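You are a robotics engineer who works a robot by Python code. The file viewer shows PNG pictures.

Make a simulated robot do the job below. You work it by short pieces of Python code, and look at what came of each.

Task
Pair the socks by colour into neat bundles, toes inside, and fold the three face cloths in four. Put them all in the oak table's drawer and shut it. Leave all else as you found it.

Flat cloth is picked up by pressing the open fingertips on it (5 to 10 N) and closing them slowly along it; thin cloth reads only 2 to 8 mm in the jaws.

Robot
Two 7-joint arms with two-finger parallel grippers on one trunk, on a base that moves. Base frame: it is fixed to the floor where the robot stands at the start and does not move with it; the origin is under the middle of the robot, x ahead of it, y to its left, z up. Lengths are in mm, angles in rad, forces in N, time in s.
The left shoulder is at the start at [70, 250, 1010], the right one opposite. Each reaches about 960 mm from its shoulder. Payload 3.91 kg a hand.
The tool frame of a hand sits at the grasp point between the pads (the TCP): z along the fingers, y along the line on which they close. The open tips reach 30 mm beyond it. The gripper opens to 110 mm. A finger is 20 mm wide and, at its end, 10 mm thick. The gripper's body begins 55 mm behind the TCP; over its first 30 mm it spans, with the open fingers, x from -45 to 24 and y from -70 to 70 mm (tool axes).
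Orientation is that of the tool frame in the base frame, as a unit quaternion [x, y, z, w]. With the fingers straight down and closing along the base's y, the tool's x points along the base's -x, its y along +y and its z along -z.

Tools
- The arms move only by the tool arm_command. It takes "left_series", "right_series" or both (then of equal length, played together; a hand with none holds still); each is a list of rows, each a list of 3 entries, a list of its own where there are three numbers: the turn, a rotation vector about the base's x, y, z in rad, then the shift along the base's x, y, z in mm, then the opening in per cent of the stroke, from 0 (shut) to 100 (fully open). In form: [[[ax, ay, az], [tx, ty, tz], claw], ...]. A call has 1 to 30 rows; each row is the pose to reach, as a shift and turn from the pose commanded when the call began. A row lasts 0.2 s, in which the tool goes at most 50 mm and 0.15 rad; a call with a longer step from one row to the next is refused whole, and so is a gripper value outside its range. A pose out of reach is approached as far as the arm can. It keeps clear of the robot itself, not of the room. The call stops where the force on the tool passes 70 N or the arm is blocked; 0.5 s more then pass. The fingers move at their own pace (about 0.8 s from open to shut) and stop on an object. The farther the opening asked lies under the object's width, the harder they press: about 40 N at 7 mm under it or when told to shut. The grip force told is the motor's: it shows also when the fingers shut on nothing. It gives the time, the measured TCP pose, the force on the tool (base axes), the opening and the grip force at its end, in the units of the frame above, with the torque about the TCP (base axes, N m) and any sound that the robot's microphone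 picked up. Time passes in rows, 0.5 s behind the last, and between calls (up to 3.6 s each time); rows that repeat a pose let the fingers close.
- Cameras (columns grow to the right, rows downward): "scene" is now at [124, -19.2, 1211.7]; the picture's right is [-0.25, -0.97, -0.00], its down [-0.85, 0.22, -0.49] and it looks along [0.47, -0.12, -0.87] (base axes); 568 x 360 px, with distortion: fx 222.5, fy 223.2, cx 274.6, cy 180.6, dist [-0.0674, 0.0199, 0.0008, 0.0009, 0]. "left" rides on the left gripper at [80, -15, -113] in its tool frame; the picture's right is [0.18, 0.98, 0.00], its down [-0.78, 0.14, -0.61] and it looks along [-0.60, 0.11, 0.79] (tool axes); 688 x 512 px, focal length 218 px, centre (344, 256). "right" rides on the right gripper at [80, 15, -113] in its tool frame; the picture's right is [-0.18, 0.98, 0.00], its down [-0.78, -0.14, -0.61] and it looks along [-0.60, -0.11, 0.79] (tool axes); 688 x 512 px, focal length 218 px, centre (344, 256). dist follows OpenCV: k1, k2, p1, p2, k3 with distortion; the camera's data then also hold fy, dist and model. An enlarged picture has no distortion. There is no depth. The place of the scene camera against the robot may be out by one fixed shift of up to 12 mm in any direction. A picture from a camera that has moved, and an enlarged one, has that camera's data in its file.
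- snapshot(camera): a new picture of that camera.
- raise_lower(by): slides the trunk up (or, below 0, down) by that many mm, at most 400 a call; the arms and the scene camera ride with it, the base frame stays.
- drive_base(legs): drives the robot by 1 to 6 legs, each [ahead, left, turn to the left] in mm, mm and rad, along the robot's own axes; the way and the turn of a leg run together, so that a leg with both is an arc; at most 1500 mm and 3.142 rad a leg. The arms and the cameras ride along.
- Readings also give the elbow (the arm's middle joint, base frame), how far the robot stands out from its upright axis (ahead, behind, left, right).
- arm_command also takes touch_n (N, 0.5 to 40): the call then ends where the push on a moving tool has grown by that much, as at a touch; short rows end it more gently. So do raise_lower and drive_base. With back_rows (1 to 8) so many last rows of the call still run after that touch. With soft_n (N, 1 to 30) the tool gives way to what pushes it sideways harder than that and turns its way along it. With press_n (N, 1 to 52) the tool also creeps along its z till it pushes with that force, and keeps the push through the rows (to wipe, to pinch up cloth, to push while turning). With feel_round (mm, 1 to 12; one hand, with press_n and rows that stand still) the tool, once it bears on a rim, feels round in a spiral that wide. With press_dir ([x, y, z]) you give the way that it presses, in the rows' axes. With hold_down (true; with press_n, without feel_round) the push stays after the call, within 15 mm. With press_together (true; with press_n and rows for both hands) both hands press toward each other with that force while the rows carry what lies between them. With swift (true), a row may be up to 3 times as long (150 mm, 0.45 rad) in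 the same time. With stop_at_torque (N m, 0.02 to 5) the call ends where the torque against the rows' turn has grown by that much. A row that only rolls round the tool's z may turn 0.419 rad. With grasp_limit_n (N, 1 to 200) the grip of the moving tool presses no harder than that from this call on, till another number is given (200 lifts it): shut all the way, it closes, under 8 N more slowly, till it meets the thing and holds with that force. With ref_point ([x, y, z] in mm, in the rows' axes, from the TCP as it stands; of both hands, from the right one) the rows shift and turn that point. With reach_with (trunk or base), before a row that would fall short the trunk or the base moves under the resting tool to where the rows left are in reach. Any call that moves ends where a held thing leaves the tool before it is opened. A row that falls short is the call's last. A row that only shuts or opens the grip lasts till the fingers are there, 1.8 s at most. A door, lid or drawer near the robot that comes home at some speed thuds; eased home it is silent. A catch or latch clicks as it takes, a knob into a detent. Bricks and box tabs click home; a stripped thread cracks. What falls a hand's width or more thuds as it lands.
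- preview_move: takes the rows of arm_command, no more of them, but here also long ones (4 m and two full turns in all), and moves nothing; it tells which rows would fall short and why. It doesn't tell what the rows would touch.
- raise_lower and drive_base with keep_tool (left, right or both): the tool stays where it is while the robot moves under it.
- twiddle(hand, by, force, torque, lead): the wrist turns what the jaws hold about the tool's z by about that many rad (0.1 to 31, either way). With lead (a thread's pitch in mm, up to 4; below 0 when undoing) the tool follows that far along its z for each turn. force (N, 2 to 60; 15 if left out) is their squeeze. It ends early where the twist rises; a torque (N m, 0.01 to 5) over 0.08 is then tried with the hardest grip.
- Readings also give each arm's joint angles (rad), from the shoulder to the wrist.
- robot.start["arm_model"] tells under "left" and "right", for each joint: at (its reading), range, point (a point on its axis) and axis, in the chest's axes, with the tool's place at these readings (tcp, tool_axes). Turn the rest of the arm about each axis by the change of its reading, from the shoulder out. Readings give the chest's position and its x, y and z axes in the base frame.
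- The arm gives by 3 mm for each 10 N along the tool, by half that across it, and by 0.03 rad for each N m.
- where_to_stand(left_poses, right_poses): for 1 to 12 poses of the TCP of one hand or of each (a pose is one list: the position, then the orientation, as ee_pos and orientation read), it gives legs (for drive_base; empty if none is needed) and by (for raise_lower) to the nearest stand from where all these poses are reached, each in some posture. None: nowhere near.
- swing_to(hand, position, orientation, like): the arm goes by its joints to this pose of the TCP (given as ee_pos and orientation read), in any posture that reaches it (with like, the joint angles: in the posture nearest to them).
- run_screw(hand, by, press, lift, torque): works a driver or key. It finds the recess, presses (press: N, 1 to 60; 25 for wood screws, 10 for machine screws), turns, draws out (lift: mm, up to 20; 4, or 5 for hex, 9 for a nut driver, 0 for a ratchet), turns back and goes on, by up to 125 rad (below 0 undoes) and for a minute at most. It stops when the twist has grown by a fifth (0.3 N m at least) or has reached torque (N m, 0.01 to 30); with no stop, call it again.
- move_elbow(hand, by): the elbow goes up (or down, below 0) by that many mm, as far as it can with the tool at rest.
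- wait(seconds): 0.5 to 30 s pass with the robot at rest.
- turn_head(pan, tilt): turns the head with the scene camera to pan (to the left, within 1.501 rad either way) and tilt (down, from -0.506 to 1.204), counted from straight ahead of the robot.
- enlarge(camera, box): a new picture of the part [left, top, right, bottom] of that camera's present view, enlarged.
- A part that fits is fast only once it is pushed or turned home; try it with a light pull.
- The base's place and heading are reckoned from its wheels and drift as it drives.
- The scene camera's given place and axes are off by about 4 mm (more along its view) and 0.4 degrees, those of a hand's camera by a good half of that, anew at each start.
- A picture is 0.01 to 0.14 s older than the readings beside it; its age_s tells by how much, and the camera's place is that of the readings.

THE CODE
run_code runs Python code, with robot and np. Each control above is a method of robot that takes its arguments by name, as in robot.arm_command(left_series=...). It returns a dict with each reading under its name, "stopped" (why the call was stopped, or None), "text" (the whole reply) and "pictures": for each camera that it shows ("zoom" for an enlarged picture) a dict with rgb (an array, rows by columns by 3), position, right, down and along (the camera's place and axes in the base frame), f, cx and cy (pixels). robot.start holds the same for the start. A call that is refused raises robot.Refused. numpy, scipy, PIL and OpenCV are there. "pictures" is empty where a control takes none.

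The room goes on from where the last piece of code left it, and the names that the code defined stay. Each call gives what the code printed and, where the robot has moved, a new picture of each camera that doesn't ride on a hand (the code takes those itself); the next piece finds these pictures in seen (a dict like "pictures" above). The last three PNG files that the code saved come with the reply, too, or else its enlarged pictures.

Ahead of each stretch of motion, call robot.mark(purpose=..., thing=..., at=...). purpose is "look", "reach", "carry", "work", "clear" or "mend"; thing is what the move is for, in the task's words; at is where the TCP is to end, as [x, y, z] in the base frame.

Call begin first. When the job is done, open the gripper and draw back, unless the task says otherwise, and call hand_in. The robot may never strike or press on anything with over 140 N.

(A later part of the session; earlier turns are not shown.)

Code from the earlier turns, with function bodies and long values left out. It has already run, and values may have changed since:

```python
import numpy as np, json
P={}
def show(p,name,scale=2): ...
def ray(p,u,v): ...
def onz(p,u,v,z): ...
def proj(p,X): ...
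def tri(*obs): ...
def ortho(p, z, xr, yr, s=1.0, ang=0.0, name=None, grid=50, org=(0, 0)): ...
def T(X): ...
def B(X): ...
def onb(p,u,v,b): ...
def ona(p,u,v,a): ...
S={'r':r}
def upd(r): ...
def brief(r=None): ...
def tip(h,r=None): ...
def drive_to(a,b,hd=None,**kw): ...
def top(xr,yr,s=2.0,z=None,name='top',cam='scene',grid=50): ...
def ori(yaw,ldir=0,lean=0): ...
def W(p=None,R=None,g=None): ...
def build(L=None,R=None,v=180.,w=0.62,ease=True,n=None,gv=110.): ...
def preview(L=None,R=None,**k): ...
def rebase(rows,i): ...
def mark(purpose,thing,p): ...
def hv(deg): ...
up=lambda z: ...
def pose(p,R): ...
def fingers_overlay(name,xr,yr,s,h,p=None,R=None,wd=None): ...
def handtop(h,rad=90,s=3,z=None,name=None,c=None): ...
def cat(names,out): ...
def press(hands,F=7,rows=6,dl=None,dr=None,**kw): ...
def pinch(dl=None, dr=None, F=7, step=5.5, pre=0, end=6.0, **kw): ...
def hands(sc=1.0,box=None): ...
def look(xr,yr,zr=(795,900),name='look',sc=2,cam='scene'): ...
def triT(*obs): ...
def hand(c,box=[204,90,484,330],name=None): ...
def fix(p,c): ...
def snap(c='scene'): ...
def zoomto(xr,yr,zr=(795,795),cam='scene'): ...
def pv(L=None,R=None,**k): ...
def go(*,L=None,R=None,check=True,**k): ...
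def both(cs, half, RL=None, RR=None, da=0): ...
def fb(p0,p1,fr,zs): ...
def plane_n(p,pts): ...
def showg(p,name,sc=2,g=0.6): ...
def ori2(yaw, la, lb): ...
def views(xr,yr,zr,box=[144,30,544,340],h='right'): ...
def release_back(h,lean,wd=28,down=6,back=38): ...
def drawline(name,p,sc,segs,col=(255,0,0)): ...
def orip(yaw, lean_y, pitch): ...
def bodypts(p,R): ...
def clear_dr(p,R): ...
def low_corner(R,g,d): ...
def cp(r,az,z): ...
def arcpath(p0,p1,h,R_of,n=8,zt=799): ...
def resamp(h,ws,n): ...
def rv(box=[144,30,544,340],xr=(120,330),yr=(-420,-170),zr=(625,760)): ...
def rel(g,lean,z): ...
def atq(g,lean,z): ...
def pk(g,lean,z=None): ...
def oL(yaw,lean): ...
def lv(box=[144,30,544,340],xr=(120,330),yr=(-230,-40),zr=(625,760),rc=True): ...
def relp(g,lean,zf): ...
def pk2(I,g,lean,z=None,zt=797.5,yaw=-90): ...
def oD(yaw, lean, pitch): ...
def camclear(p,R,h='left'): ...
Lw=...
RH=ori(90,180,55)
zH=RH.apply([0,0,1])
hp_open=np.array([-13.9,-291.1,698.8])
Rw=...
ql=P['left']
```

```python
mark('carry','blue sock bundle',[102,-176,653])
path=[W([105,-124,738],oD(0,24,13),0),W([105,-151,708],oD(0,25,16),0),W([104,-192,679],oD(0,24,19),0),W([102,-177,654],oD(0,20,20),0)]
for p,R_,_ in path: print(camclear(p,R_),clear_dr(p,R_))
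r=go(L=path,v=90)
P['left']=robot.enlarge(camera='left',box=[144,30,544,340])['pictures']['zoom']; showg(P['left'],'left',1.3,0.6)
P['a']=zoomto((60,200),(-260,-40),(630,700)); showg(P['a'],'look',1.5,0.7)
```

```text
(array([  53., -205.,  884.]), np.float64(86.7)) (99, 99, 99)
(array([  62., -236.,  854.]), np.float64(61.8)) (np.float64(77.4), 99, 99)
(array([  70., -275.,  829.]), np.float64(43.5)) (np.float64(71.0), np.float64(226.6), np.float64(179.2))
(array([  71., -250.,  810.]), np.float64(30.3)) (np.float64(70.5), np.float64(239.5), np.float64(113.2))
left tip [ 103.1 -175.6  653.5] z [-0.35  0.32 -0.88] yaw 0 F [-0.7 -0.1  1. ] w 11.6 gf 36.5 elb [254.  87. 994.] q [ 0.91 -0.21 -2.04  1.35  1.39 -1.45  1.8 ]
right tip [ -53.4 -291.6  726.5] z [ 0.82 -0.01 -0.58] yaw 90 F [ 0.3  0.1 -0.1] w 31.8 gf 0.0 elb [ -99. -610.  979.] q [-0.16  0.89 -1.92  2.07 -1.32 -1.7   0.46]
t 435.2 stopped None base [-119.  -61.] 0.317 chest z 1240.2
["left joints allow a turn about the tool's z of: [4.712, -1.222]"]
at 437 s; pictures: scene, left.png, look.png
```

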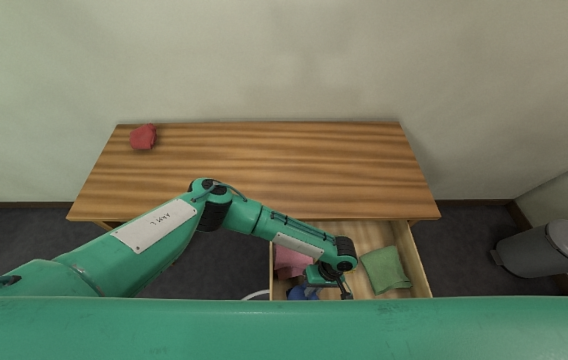

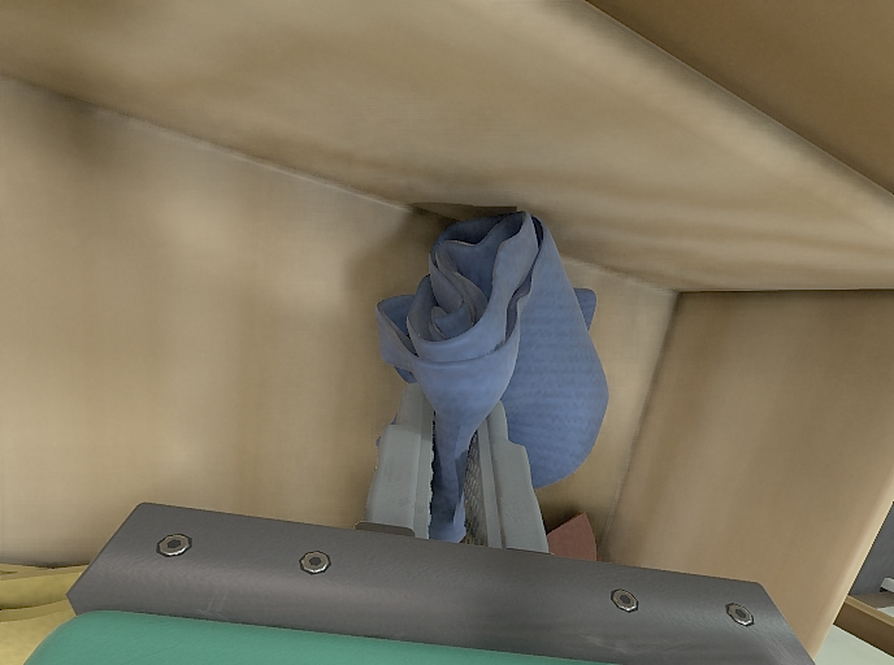

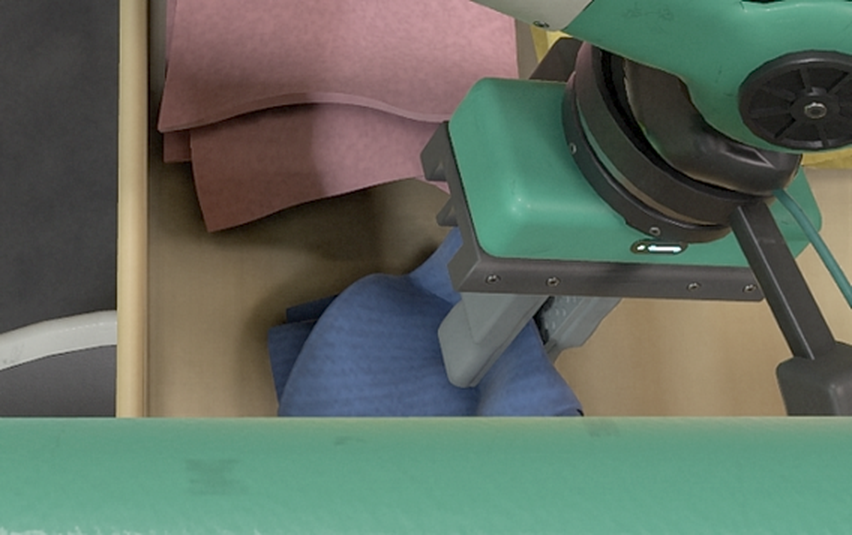

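```python
def relb(far,g,lean,zf,pitch=20):
    R_=oD(0,lean,pitch); y=R_.apply([0,1,0]); return W(np.array([far[0],far[1],zf])-y*g/2,R_,g)
p,R_=tip('left'); fb_=p+R_.apply([0,5.8,0]); print(fb_)
path=[relb(fb_,32,13,654.5),relb(fb_,68,3,653.5)]
mark('clear','blue sock bundle',path[-1][0])
r=go(L=path,v=45,gv=45)
P['left']=robot.enlarge(camera='left',box=[144,30,544,340])['pictures']['zoom']; showg(P['left'],'left',1.3,0.6)
P['a']=zoomto((60,200),(-260,-40),(630,700)); showg(P['a'],'look',1.5,0.7)
```

```text
[ 103.05115485 -170.18039698  655.46530202]
left tip [ 102.1 -204.7  652.6] z [-0.34  0.05 -0.94] yaw 0 F [-0.3  0.5  0.3] w 67.9 gf 0.3 elb [260. 123. 990.] q [ 0.9  -0.12 -2.    1.48  1.27 -1.22  1.74]
right tip [ -53.4 -291.6  726.5] z [ 0.82 -0.01 -0.58] yaw 90 F [ 0.5 -0.2 -0.6] w 31.8 gf 0.1 elb [ -99. -610.  979.] q [-0.16  0.89 -1.92  2.07 -1.32 -1.7   0.46]
t 440.0 stopped None base [-119.  -61.] 0.317 chest z 1240.1
["left joints allow a turn about the tool's z of: [4.712, -1.745]"]
at 441 s; pictures: scene, left.png, look.png
```

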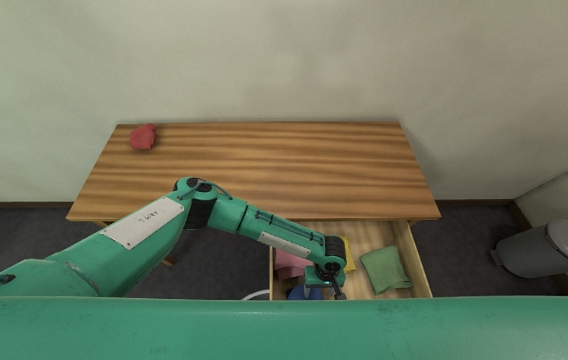

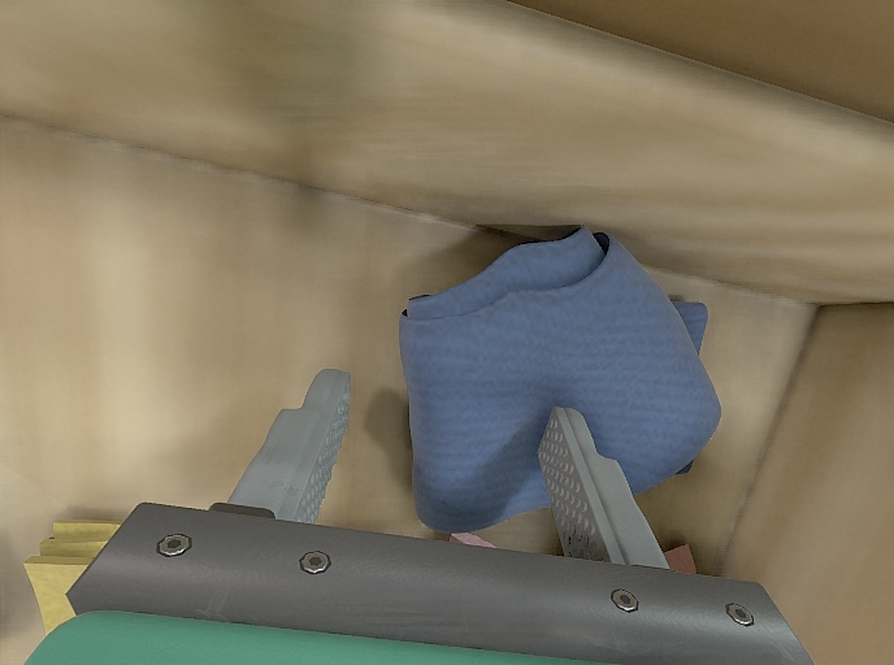

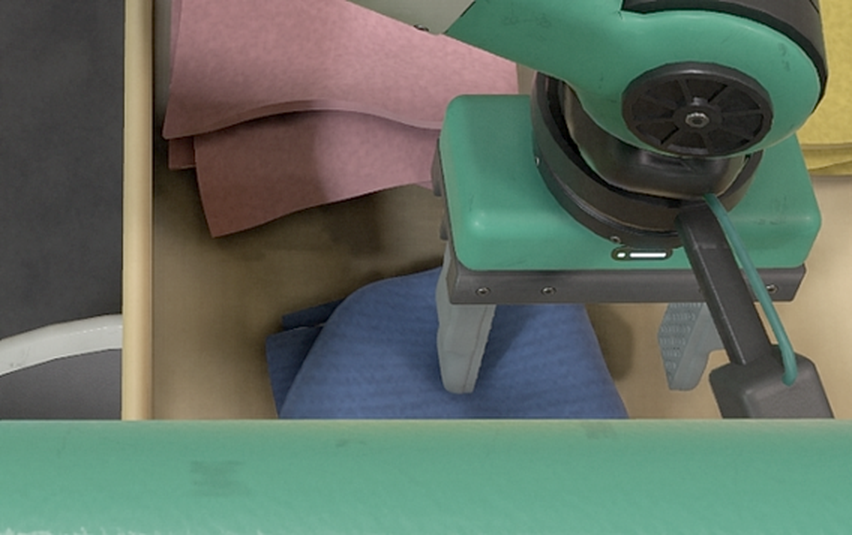

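```python
mark('reach','red sock bundle',[616,450,810])
path=[W([106,-203,712],oD(0,3,18),68),W([165,-140,845],oD(-15,5,10),70),W([360,110,912],oD(-52,8,3),74),W([560,400,895],oD(-84,11,0),78),W([614,450,846],oL(-88,11),78)]
r=go(L=path,v=230)
top((30,330),(-560,-30),1.8,645,'ts',cam='scene',grid=20)
P['left']=robot.enlarge(camera='left',box=[144,30,544,340])['pictures']['zoom']; showg(P['left'],'left',1.3,0.7)
handtop('left',100,4,815,c=[640,460,0])
```

```text
left tip [614.4 451.  845.7] z [ 0.19  0.   -0.98] yaw -88 F [-0.2  0.2  0.1] w 76.9 gf 0.0 elb [ 228.  479. 1200.] q [ 1.44  0.86 -1.87  1.02  1.68 -1.   -1.37]
right tip [ -53.7 -290.4  726.8] z [ 0.82 -0.01 -0.58] yaw 90 F [ 0.4  0.2 -0.3] w 31.8 gf 0.1 elb [ -99. -610.  980.] q [-0.16  0.89 -1.92  2.06 -1.32 -1.69  0.46]
t 446.5 stopped None base [-119.  -61.] 0.317 chest z 1241.2
["left joints allow a turn about the tool's z of: [1.571, -4.363]"]
at 447 s; pictures: scene, ts.png, left.png, ht_left.png
```

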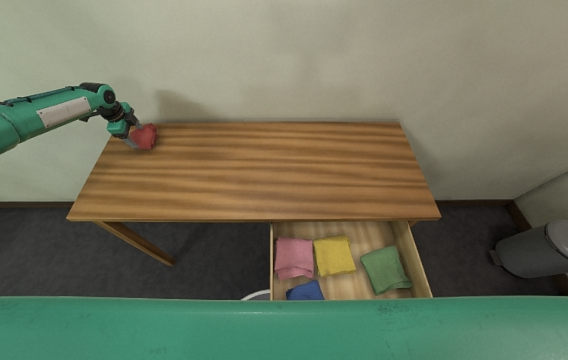

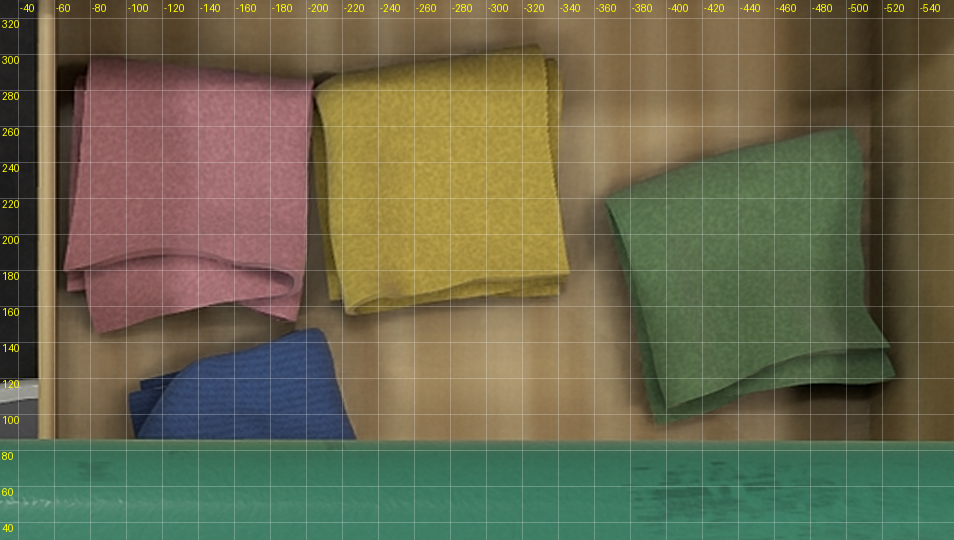

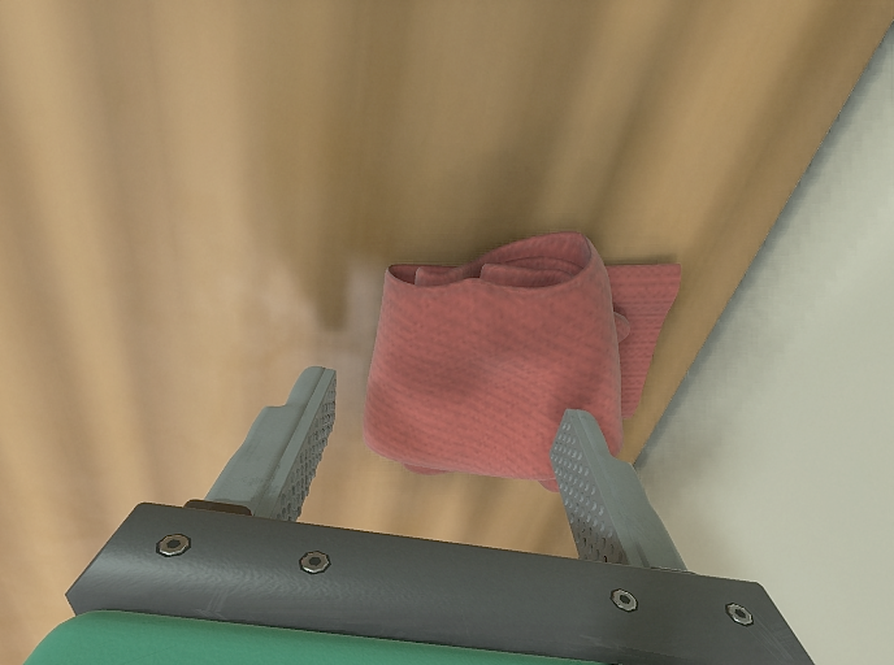

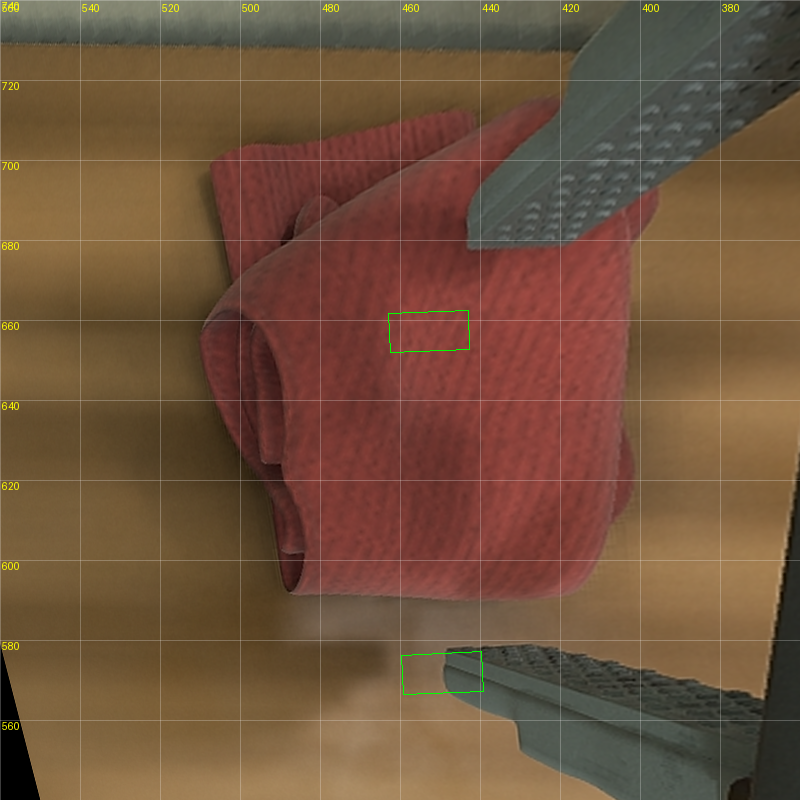

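```python
q=zoomto((640,715),(440,520),(797,830),cam='left'); P['lz']=q; showg(q,'lz',1.4,0.6)
q=zoomto((585,690),(470,520),(797,835),cam='left'); showg(q,'lz2',1.4,0.55)
```

```text
at 447 s; pictures: lz.png, lz2.png
```

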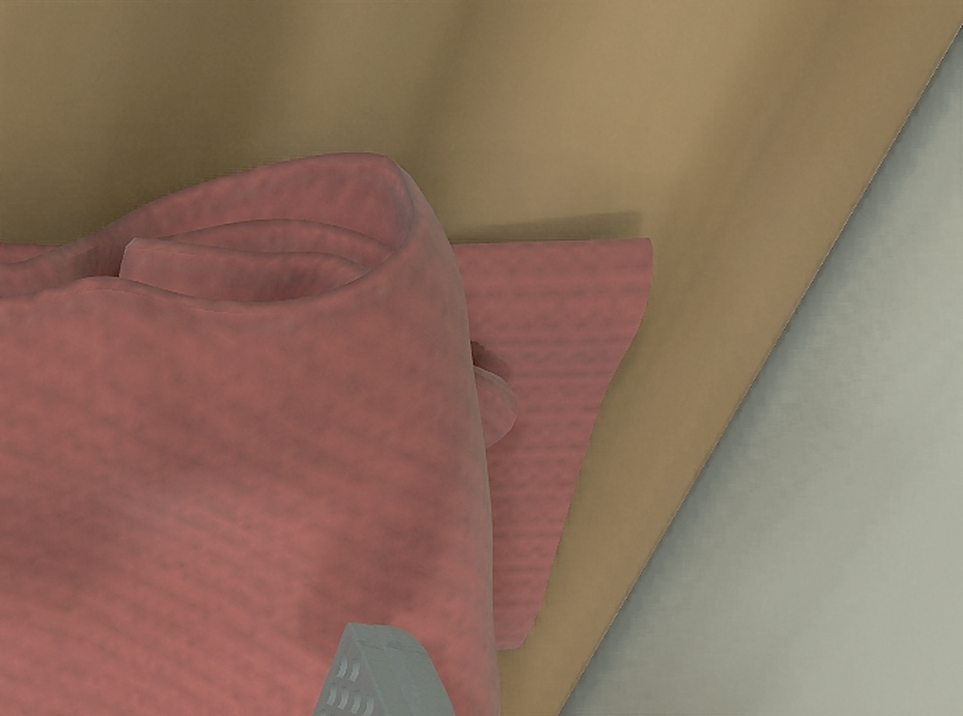

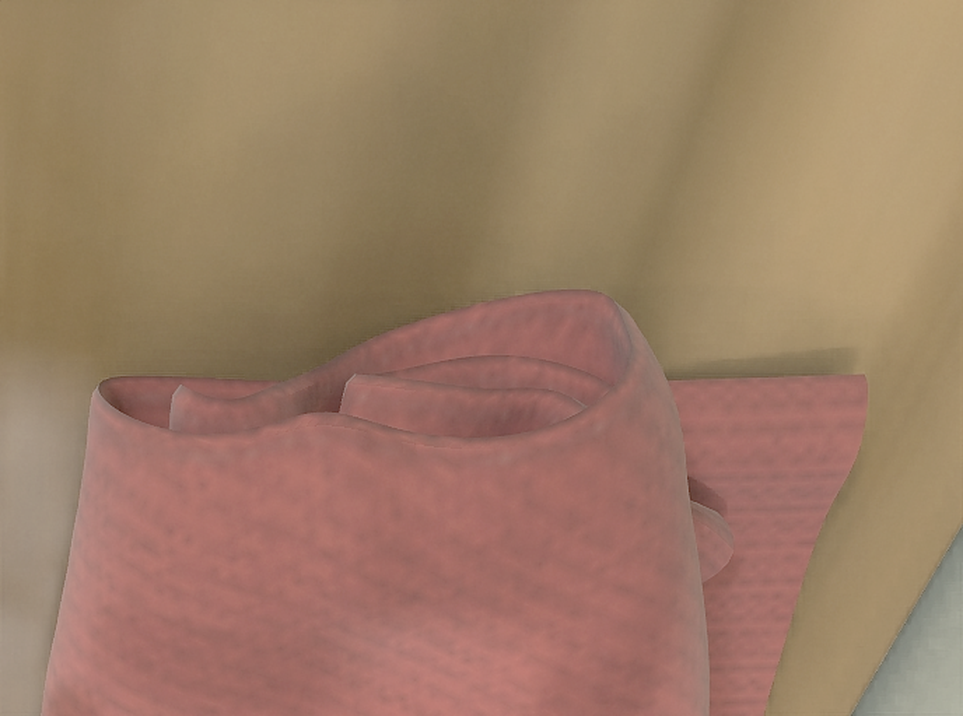

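```python
Ir=[655,452,0]
w0=pk2(Ir,75,12,yaw=-88)
r=go(L=[W(w0[0]+[0,0,20],w0[1],75),W(w0[0]+[0,0,3],w0[1],75)],v=60,quiet=True); print(T(r['left_force']))
r=press(('left',),7,4,press_dir=[0,0,-1])
p,R_=tip('left'); print('outer corner z',p[2]-47.5*np.sin(np.radians(12)))
P['left']=robot.enlarge(camera='left',box=[204,90,484,320])['pictures']['zoom']; showg(P['left'],'left',1.3,0.65)
```

```text
[0.1900526  0.25274495 0.9       ]
left tip [618.4 450.  807.4] z [ 0.21  0.01 -0.98] yaw -88 F [0.  0.6 4.1] w 73.9 gf 0.3 elb [ 233.  470. 1178.] q [ 1.36  0.83 -1.85  0.96  1.66 -0.92 -1.38]
right tip [ -53.9 -290.7  726.8] z [ 0.82 -0.01 -0.58] yaw 90 F [ 0.4  0.2 -0.4] w 31.8 gf 0.0 elb [ -99. -610.  981.] q [-0.16  0.89 -1.92  2.06 -1.32 -1.69  0.46]
t 449.6 stopped None base [-119.  -61.] 0.317 chest z 1241.5
["left joints allow a turn about the tool's z of: [1.571, -4.363]"]
outer corner z 797.5158932230289
at 450 s; pictures: scene, left.png
```

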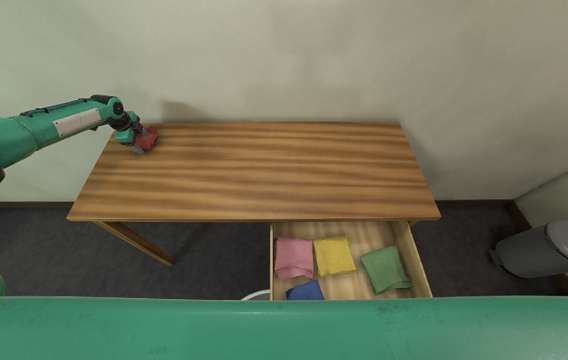

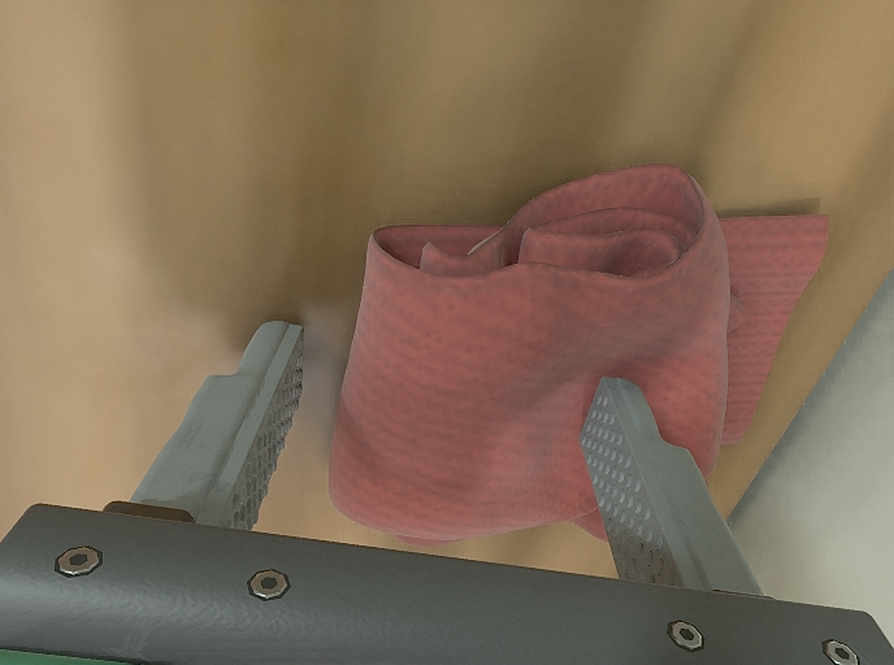

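```python
Ir=[654.8,451.3,0]
path=[pk2(Ir,60,12.2,yaw=-88),pk2(Ir,47,14.9,yaw=-88),pk2(Ir,35,19,yaw=-88),pk2(Ir,25,22,807,yaw=-88),pk2(Ir,15,22,808.7,yaw=-88),pk2(Ir,0,22,809,yaw=-88)]
r=go(L=path,v=40,w=0.3,gv=28,ease=False,hold=2,press_n=7,press_dir=[0,0,-1])
P['left']=robot.enlarge(camera='left',box=[234,100,454,310])['pictures']['zoom']; showg(P['left'],'left',1.3,0.6)
look((560,750),(370,550),(795,840),name='socks',sc=1.5)
```

```text
left tip [648.6 450.4 810.6] z [ 0.38  0.02 -0.93] yaw -88 F [-1.1 -0.4  7.1] w 12.0 gf 37.8 elb [ 230.  472. 1171.] q [ 1.34  0.84 -1.82  0.97  1.59 -0.75 -1.35]
right tip [ -53.8 -290.9  726.7] z [ 0.82 -0.01 -0.58] yaw 90 F [ 0.4 -0.  -0.4] w 31.8 gf 0.1 elb [ -99. -610.  981.] q [-0.16  0.89 -1.92  2.06 -1.32 -1.69  0.46]
t 453.9 stopped None base [-119.  -61.] 0.317 chest z 1241.5
["left joints allow a turn about the tool's z of: [1.571, -4.363]"]
at 454 s; pictures: scene, left.png, socks.png
```

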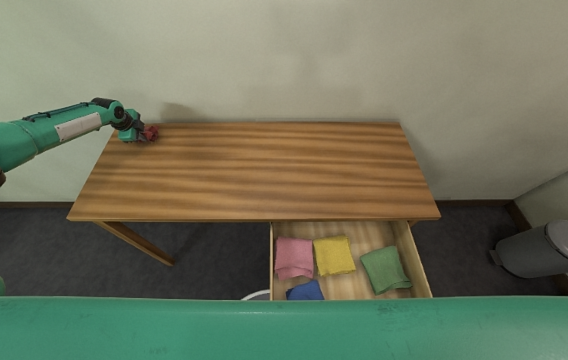

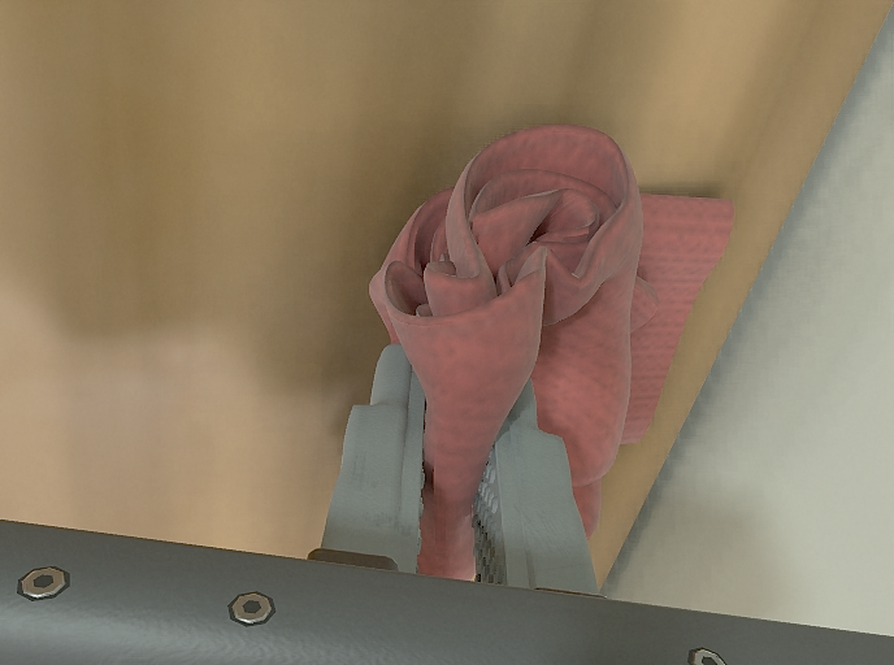

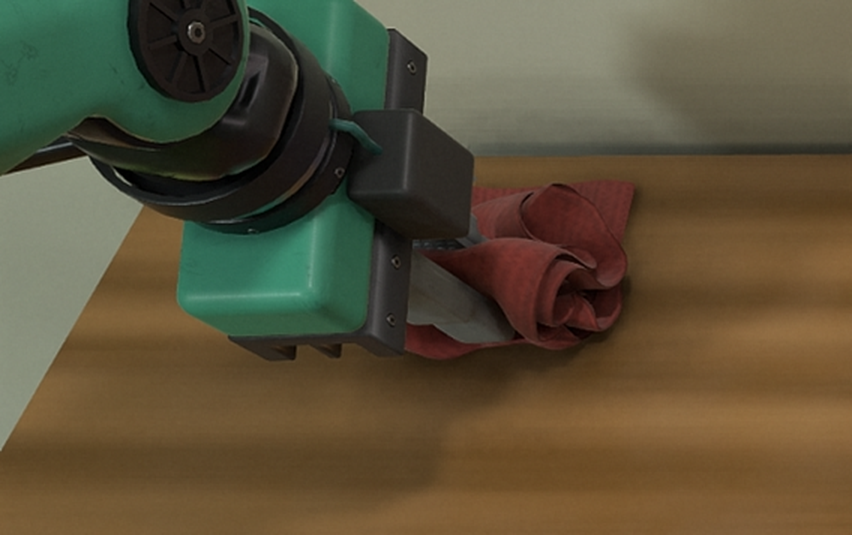

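```python
mark('carry','red sock bundle',[102,-305,653])
r=go(L=[W([649,450,848],oL(-88,26),0),W([636,443,900],oL(-87,28),0),W([600,415,935],oL(-84,27),0)],v=130)
P['left']=robot.enlarge(camera='left',box=[234,100,454,310])['pictures']['zoom']; showg(P['left'],'left',1.3,0.6)
P['a']=look((540,700),(340,500),(795,950),name='socks',sc=1.5)
```

```text
left tip [599.8 415.4 931.8] z [ 0.45  0.05 -0.89] yaw -84 F [ 0.   0.  -0.4] w 11.7 gf 36.7 elb [ 166.  530. 1233.] q [ 1.57  1.07 -1.85  1.48  1.3  -0.89 -0.92]
right tip [ -53.6 -290.4  726.9] z [ 0.82 -0.01 -0.58] yaw 90 F [ 0.2  0.3 -0.6] w 31.8 gf 0.0 elb [ -99. -610.  980.] q [-0.16  0.89 -1.92  2.07 -1.32 -1.7   0.46]
t 456.1 stopped None base [-119.  -61.] 0.317 chest z 1239.8
["left joints allow a turn about the tool's z of: [2.094, -4.014]"]
at 457 s; pictures: scene, left.png, socks.png
```

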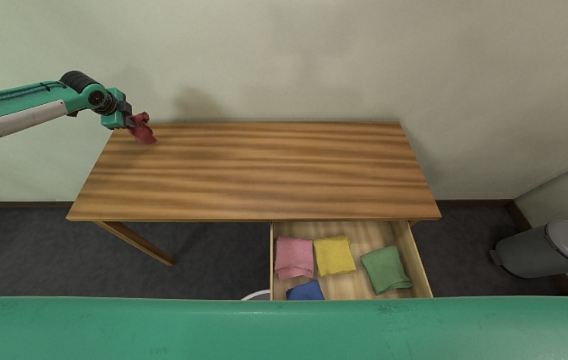

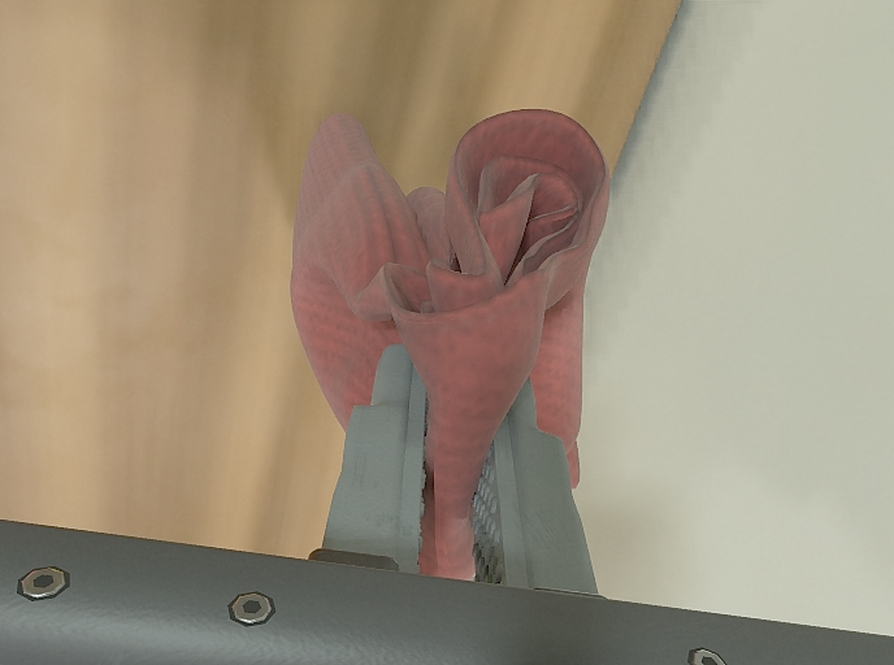

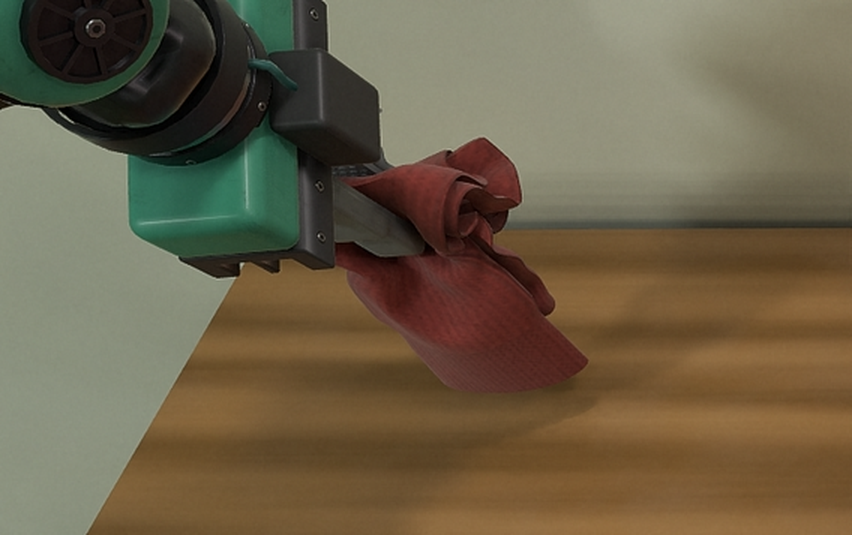

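```python
ql,qs=P['left'],P['a']
print('cuff L',triT((ql,338/1.3,117/1.3),(qs,455/1.5,388/1.5)))
for z in (810,820,830): print('cuff R',T(onz(qs,589/1.5,362/1.5,z)).round())
for z in (910,925,940): print('roll side',T(onz(ql,530/1.3,110/1.3,z)).round(),'far',T(onz(ql,608/1.3,180/1.3,z)).round(),'far tip',T(onz(qs,485/1.5,138/1.5,z)).round())
```

```text
cuff L (array([604.6, 451. , 818. ]), [3.1, 3.1])
cuff R [627. 395. 810.]
cuff R [617. 388. 820.]
cuff R [607. 380. 830.]
roll side [614. 474. 910.] far [643. 463. 910.] far tip [678. 416. 910.]
roll side [604. 475. 925.] far [629. 466. 925.] far tip [660. 402. 925.]
roll side [593. 477. 940.] far [616. 468. 940.] far tip [641. 389. 940.]
at 457 s; pictures: none, as the robot has not moved
```

```python
path=[W([430,200,945],oD(-60,25,0),0),W([245,-90,930],oD(-26,24,4),0),W([120,-243,860],oD(-3,24,9),0),W([105,-258,785],oD(0,23,12),0)]
lay=[W([105,-258,746],oD(0,23,13),0),W([105,-289,713],oD(0,22,16),0),W([104,-331,681],oD(0,19,19),0),W([103,-301,655],oD(0,20,20),0)]
print(pv(path+lay,v=200))
r=go(L=path,v=200)
P['left']=robot.enlarge(camera='left',box=[144,30,544,340])['pictures']['zoom']; showg(P['left'],'left',1.3,0.6); ql=P['left']
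handtop('left',130,3,655,c=[110,-260,0])
```

```text
left hand would fall short: row 22, 23, 24, 25, 26, 27, 28, 29 (row 22: the arm would meet the robot's body; short by 29.0 mm and 0.052 rad; no clear posture reaches the last pose from here; it does with the base 0.0 mm ahead and -100.0 to the left; it does with the tool turned by [-0.454, -0.209, 0.175] rad about the base axes; with reach_with the robot looks for a place from which the rows are in reach)
Traceback (most recent call last):
  File "code175", line 4, in <module>
    r=go(L=path,v=200)
  File "code48", line 10, in go
    assert t.startswith('every row'),t
           ~~~~~~~~~~~~^^^^^^^^^^^^^
AssertionError: left hand would fall short: row 22, 23, 24, 25 (row 22: the arm would meet the robot's body; short by 20.0 mm and 0.035 rad; no clear posture reaches the last pose from here; it does with the base -71.0 mm ahead and -71.0 to the left; it does with the tool turned by [-0.244, -0.105, 0.052] rad about the base axes; with reach_with the robot looks for a place from which the rows are in reach)
at 457 s; pictures: scene
```

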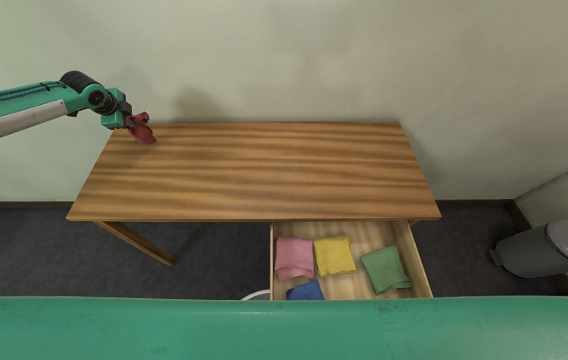

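```python
print([l for l in S['r']['text'].split('\n') if l.startswith('stands out')])
def plan(ln,pt,yw=0):
    path=[W([430,200,945],oD(-60,22,0),0),W([255,-90,930],oD(-26,ln+4,pt*.4),0),W([130,-240,860],oD(yw-3,ln,pt*.7),0),W([106,-258,785],oD(yw,ln,pt*.8),0)]
    lay=[W([106,-258,746],oD(yw,ln,pt*.85),0),W([105,-289,713],oD(yw,ln,pt*.95),0),W([104,-329,681],oD(yw,ln*.5,pt),0),W([103,-301,655],oD(yw,ln,pt),0),W([103,-336,654],oD(yw,0,pt),80)]
    return path,lay
for ln,pt in ((14,22),(10,22),(6,22),(10,28),(14,30)):
    a_,b_=plan(ln,pt); print(ln,pt,pv(a_+b_,v=200)[:170])
```

```text
['stands out: [730.0, 290.0, 660.0, 630.0]']
14 22 left hand would fall short: row 24, 25, 26, 27, 28, 29, 30 (row 24: the arm would meet the robot's body; short by 34.0 mm and 0.035 rad; the last pose is in reach with th
10 22 left hand would fall short: row 24, 25, 26, 27, 28, 29, 30 (row 24: the arm would meet the robot's body; short by 14.0 mm and 0.017 rad; the last pose is in reach with th
6 22 left hand would fall short: row 25, 26, 27, 28, 29, 30 (row 25: the arm would meet the robot's body; short by 38.0 mm and 0.035 rad; the last pose is in reach with the tr
10 28 left hand would fall short: row 24, 25, 26, 27, 28, 29, 30 (row 24: the arm would meet the robot's body; short by 10.0 mm and 0.017 rad; the last pose is in reach with th
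14 30 left hand would fall short: row 24, 25, 26, 27, 28, 29, 30 (row 24: the arm would meet the robot's body; short by 28.0 mm and 0.035 rad; the last pose is in reach with th
at 457 s; pictures: scene
```

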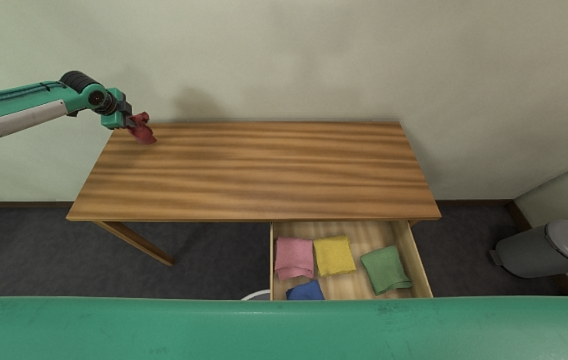

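```python
a_,b_=plan(14,22); print(pv(a_+b_,v=200))
a_,b_=plan(20,20); print(pv(a_+b_,v=200))
a_,b_=plan(20,20)
lp=[pose(p,R_) for p,R_,_ in a_[-1:]+b_]
print(robot.where_to_stand(left_poses=lp)['text'])
print(S['r']['text'])
```

```text
left hand would fall short: row 24, 25, 26, 27, 28, 29, 30 (row 24: the arm would meet the robot's body; short by 34.0 mm and 0.035 rad; the last pose is in reach with the trunk moved by -250.0 mm; with reach_with the robot looks for a place from which the rows are in reach)
left hand would fall short: row 21, 22, 23, 24, 25, 26, 27, 28, 29, 30 (row 21: the arm would meet the robot's body; short by 21.0 mm and 0.017 rad; the last pose is in reach with the trunk moved by -300.0 mm; with reach_with the robot looks for a place from which the rows are in reach)
legs: [[0.0, -75.0, 0.0]]
by: -100.0
time: 456.1
left_ee_pos: [424.6, 578.7, 958.6]
left_orientation: [0.527, 0.818, 0.195, 0.125]
left_force: [0.0, 0.0, -0.4]
left_ft_torque: [-0.02, 0.1, -0.06]
left_grip_width: 11.7
left_finger_force: 36.7
left_joint angles: [1.566, 1.07, -1.852, 1.482, 1.302, -0.892, -0.915]
left_elbow: [-11.1, 555.0, 1233.1]
right_ee_pos: [18.1, -300.0, 744.2]
right_orientation: [0.72, -0.52, 0.271, -0.371]
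right_force: [0.1, 0.3, -0.6]
right_ft_torque: [0.02, -0.11, 0.02]
right_grip_width: 31.8
right_finger_force: 0.0
right_joint angles: [-0.162, 0.894, -1.922, 2.066, -1.321, -1.695, 0.461]
right_elbow: [99.9, -609.9, 980.0]
left joints allow a turn about the tool's z of: [2.094, -4.014]
trunk travel left (down, up): [-675.0, 265.0]
robot x, y, heading: [-93.3, -95.2, 0.317]
stands out: [730.0, 290.0, 660.0, 630.0]
chest position: [-89.1, -93.0, 1239.8]
chest axes: [[0.9499, 0.3126, -0.0019], [-0.3126, 0.9499, -0.0006], [0.0016, 0.0012, 1.0]]
head pan, tilt: [0.002, 0.981]
at 457 s; pictures: scene
```

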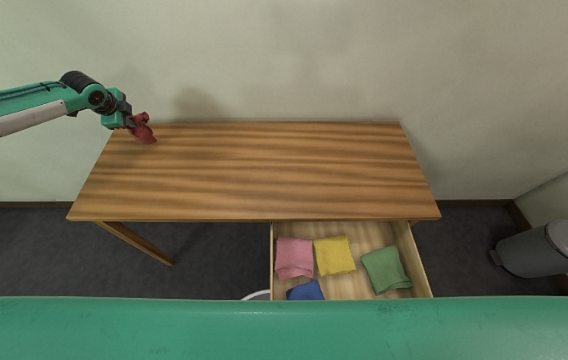

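```python
def plan2(ln,pt,a=95):
    path=[W([440,200,945],oD(-112,24,0),0),W([255,-130,930],oD(-150,ln,-pt*.4),0),W([125,-330,860],oD(-177,ln,-pt*.9),0),W([a+2,-354,785],oD(-180,ln,-pt),0)]
    lay=[W([a+1,-355,746],oD(-180,ln,-pt),0),W([a,-324,713],oD(-180,ln,-pt),0),W([a,-282,681],oD(-180,ln-3,-pt*.8),0),W([a,-313,654],oD(-180,20,-pt*.7),0),W([a,-279,653],oD(-180,3,-pt*.7),80)]
    return path,lay
for ln,pt in ((24,0),(24,10),(26,18),(30,24)):
    a_,b_=plan2(ln,pt); print(ln,pt,b_[0][1].as_matrix()[:,2].round(2),pv(a_+b_,v=200)[:230])
```

```text
24 0 [ 0.   -0.41 -0.91] every row is in reach
24 10 [-0.17 -0.4  -0.9 ] every row is in reach
26 18 [-0.31 -0.42 -0.85] every row is in reach
30 24 [-0.41 -0.46 -0.79] every row is in reach
at 457 s; pictures: scene
```

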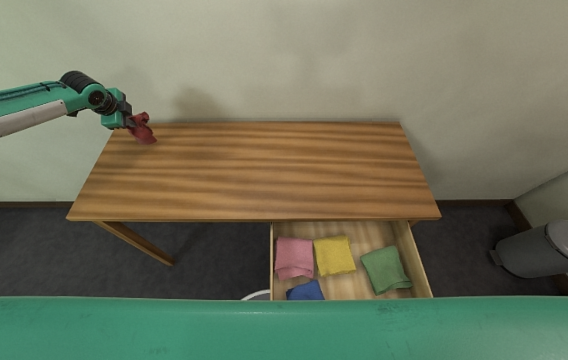

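```python
path,lay=plan2(24,4)
mark('carry','red sock bundle',[95,-313,654])
r=go(L=path,v=210)
P['left']=robot.enlarge(camera='left',box=[144,30,544,340])['pictures']['zoom']; showg(P['left'],'left',1.3,0.6); ql=P['left']
handtop('left',140,3,655,c=[110,-300,0])
P['a']=zoomto((60,200),(-430,-200),(640,800)); showg(P['a'],'look',1.5,0.7)
```

```text
left tip [  96.4 -355.7  784.1] z [-0.07 -0.4  -0.91] yaw -179 F [-0.4  0.1 -0.2] w 11.4 gf 34.8 elb [ 285.   54. 1058.] q [ 1.09 -0.29 -1.97  1.68  0.89 -1.01 -0.96]
right tip [ -53.6 -291.4  726.6] z [ 0.82 -0.01 -0.58] yaw 90 F [ 0.6  0.1 -0.2] w 31.8 gf 0.1 elb [ -99. -610.  980.] q [-0.16  0.89 -1.92  2.06 -1.32 -1.69  0.46]
t 462.6 stopped None base [-119.  -61.] 0.317 chest z 1241.1
["left joints allow a turn about the tool's z of: [0.873, -2.094]"]
at 463 s; pictures: scene, left.png, ht_left.png, look.png
```

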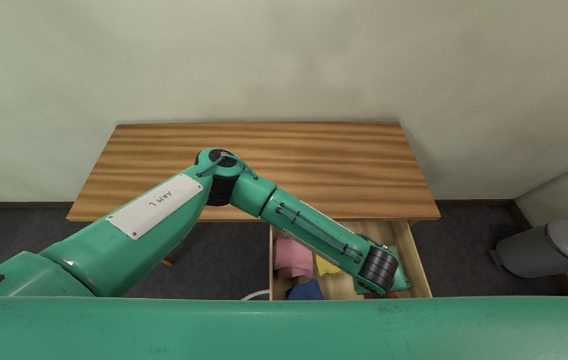

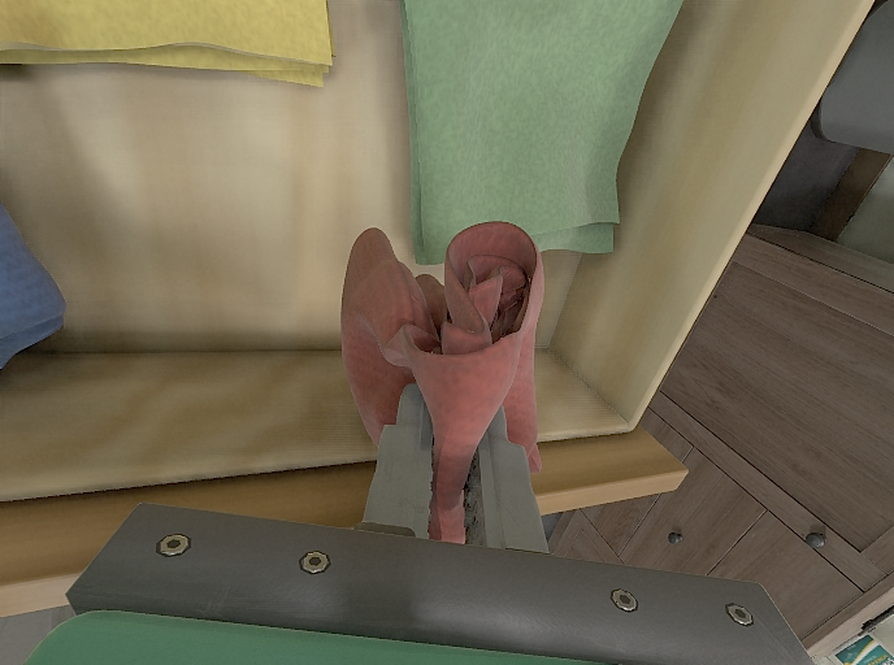

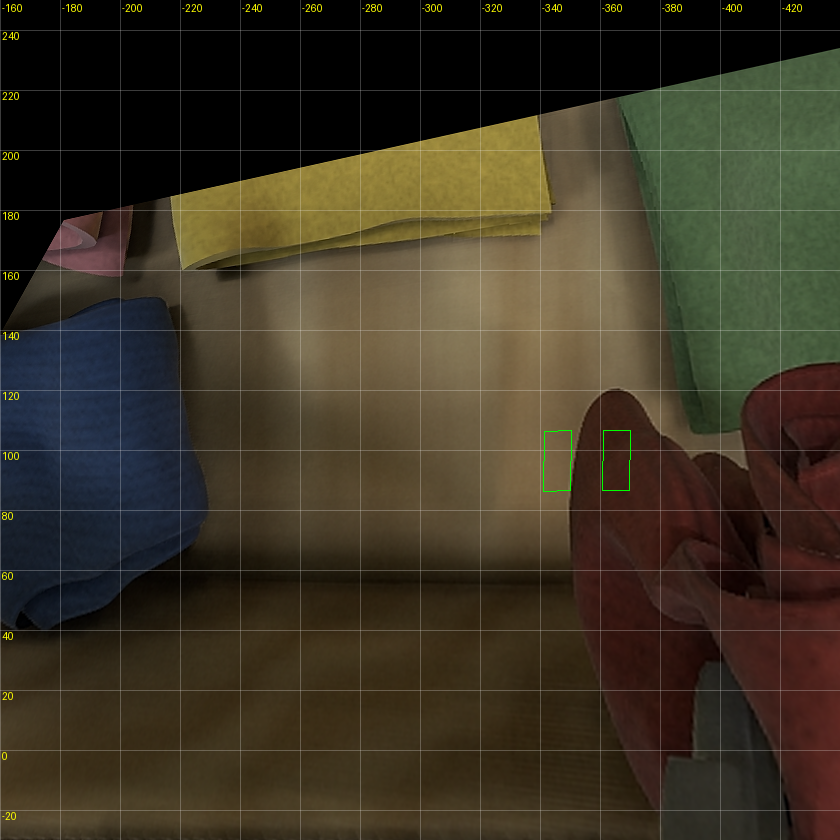

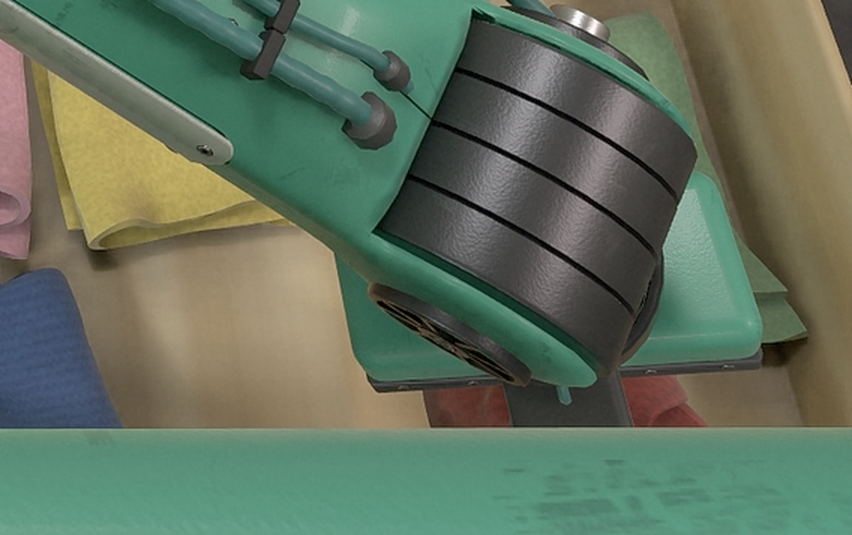

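```python
lay=[W([99,-363,746],oD(-180,24,-4),0),W([99,-332,713],oD(-180,24,-4),0),W([98,-289,681],oD(-180,22,-3),0),W([98,-319,654],oD(-180,20,-2),0)]
r=go(L=lay,v=95)
P['left']=robot.enlarge(camera='left',box=[144,30,544,340])['pictures']['zoom']; showg(P['left'],'left',1.3,0.6); ql=P['left']
handtop('left',120,3.4,645,c=[110,-300,0])
```

```text
left tip [  98.6 -317.7  654.6] z [-0.04 -0.34 -0.94] yaw 180 F [-0.2  0.4  0.6] w 11.4 gf 35.4 elb [237.  86. 975.] q [ 0.84 -0.21 -2.05  1.5   0.72 -0.97 -1.1 ]
right tip [ -53.5 -291.5  726.7] z [ 0.82 -0.01 -0.58] yaw 90 F [ 0.3 -0.1 -0.8] w 31.8 gf 0.1 elb [ -99. -610.  979.] q [-0.16  0.89 -1.92  2.07 -1.32 -1.7   0.46]
t 466.5 stopped None base [-119.  -61.] 0.317 chest z 1239.9
["left joints allow a turn about the tool's z of: [0.873, -2.793]"]
at 468 s; pictures: scene, left.png, ht_left.png
```

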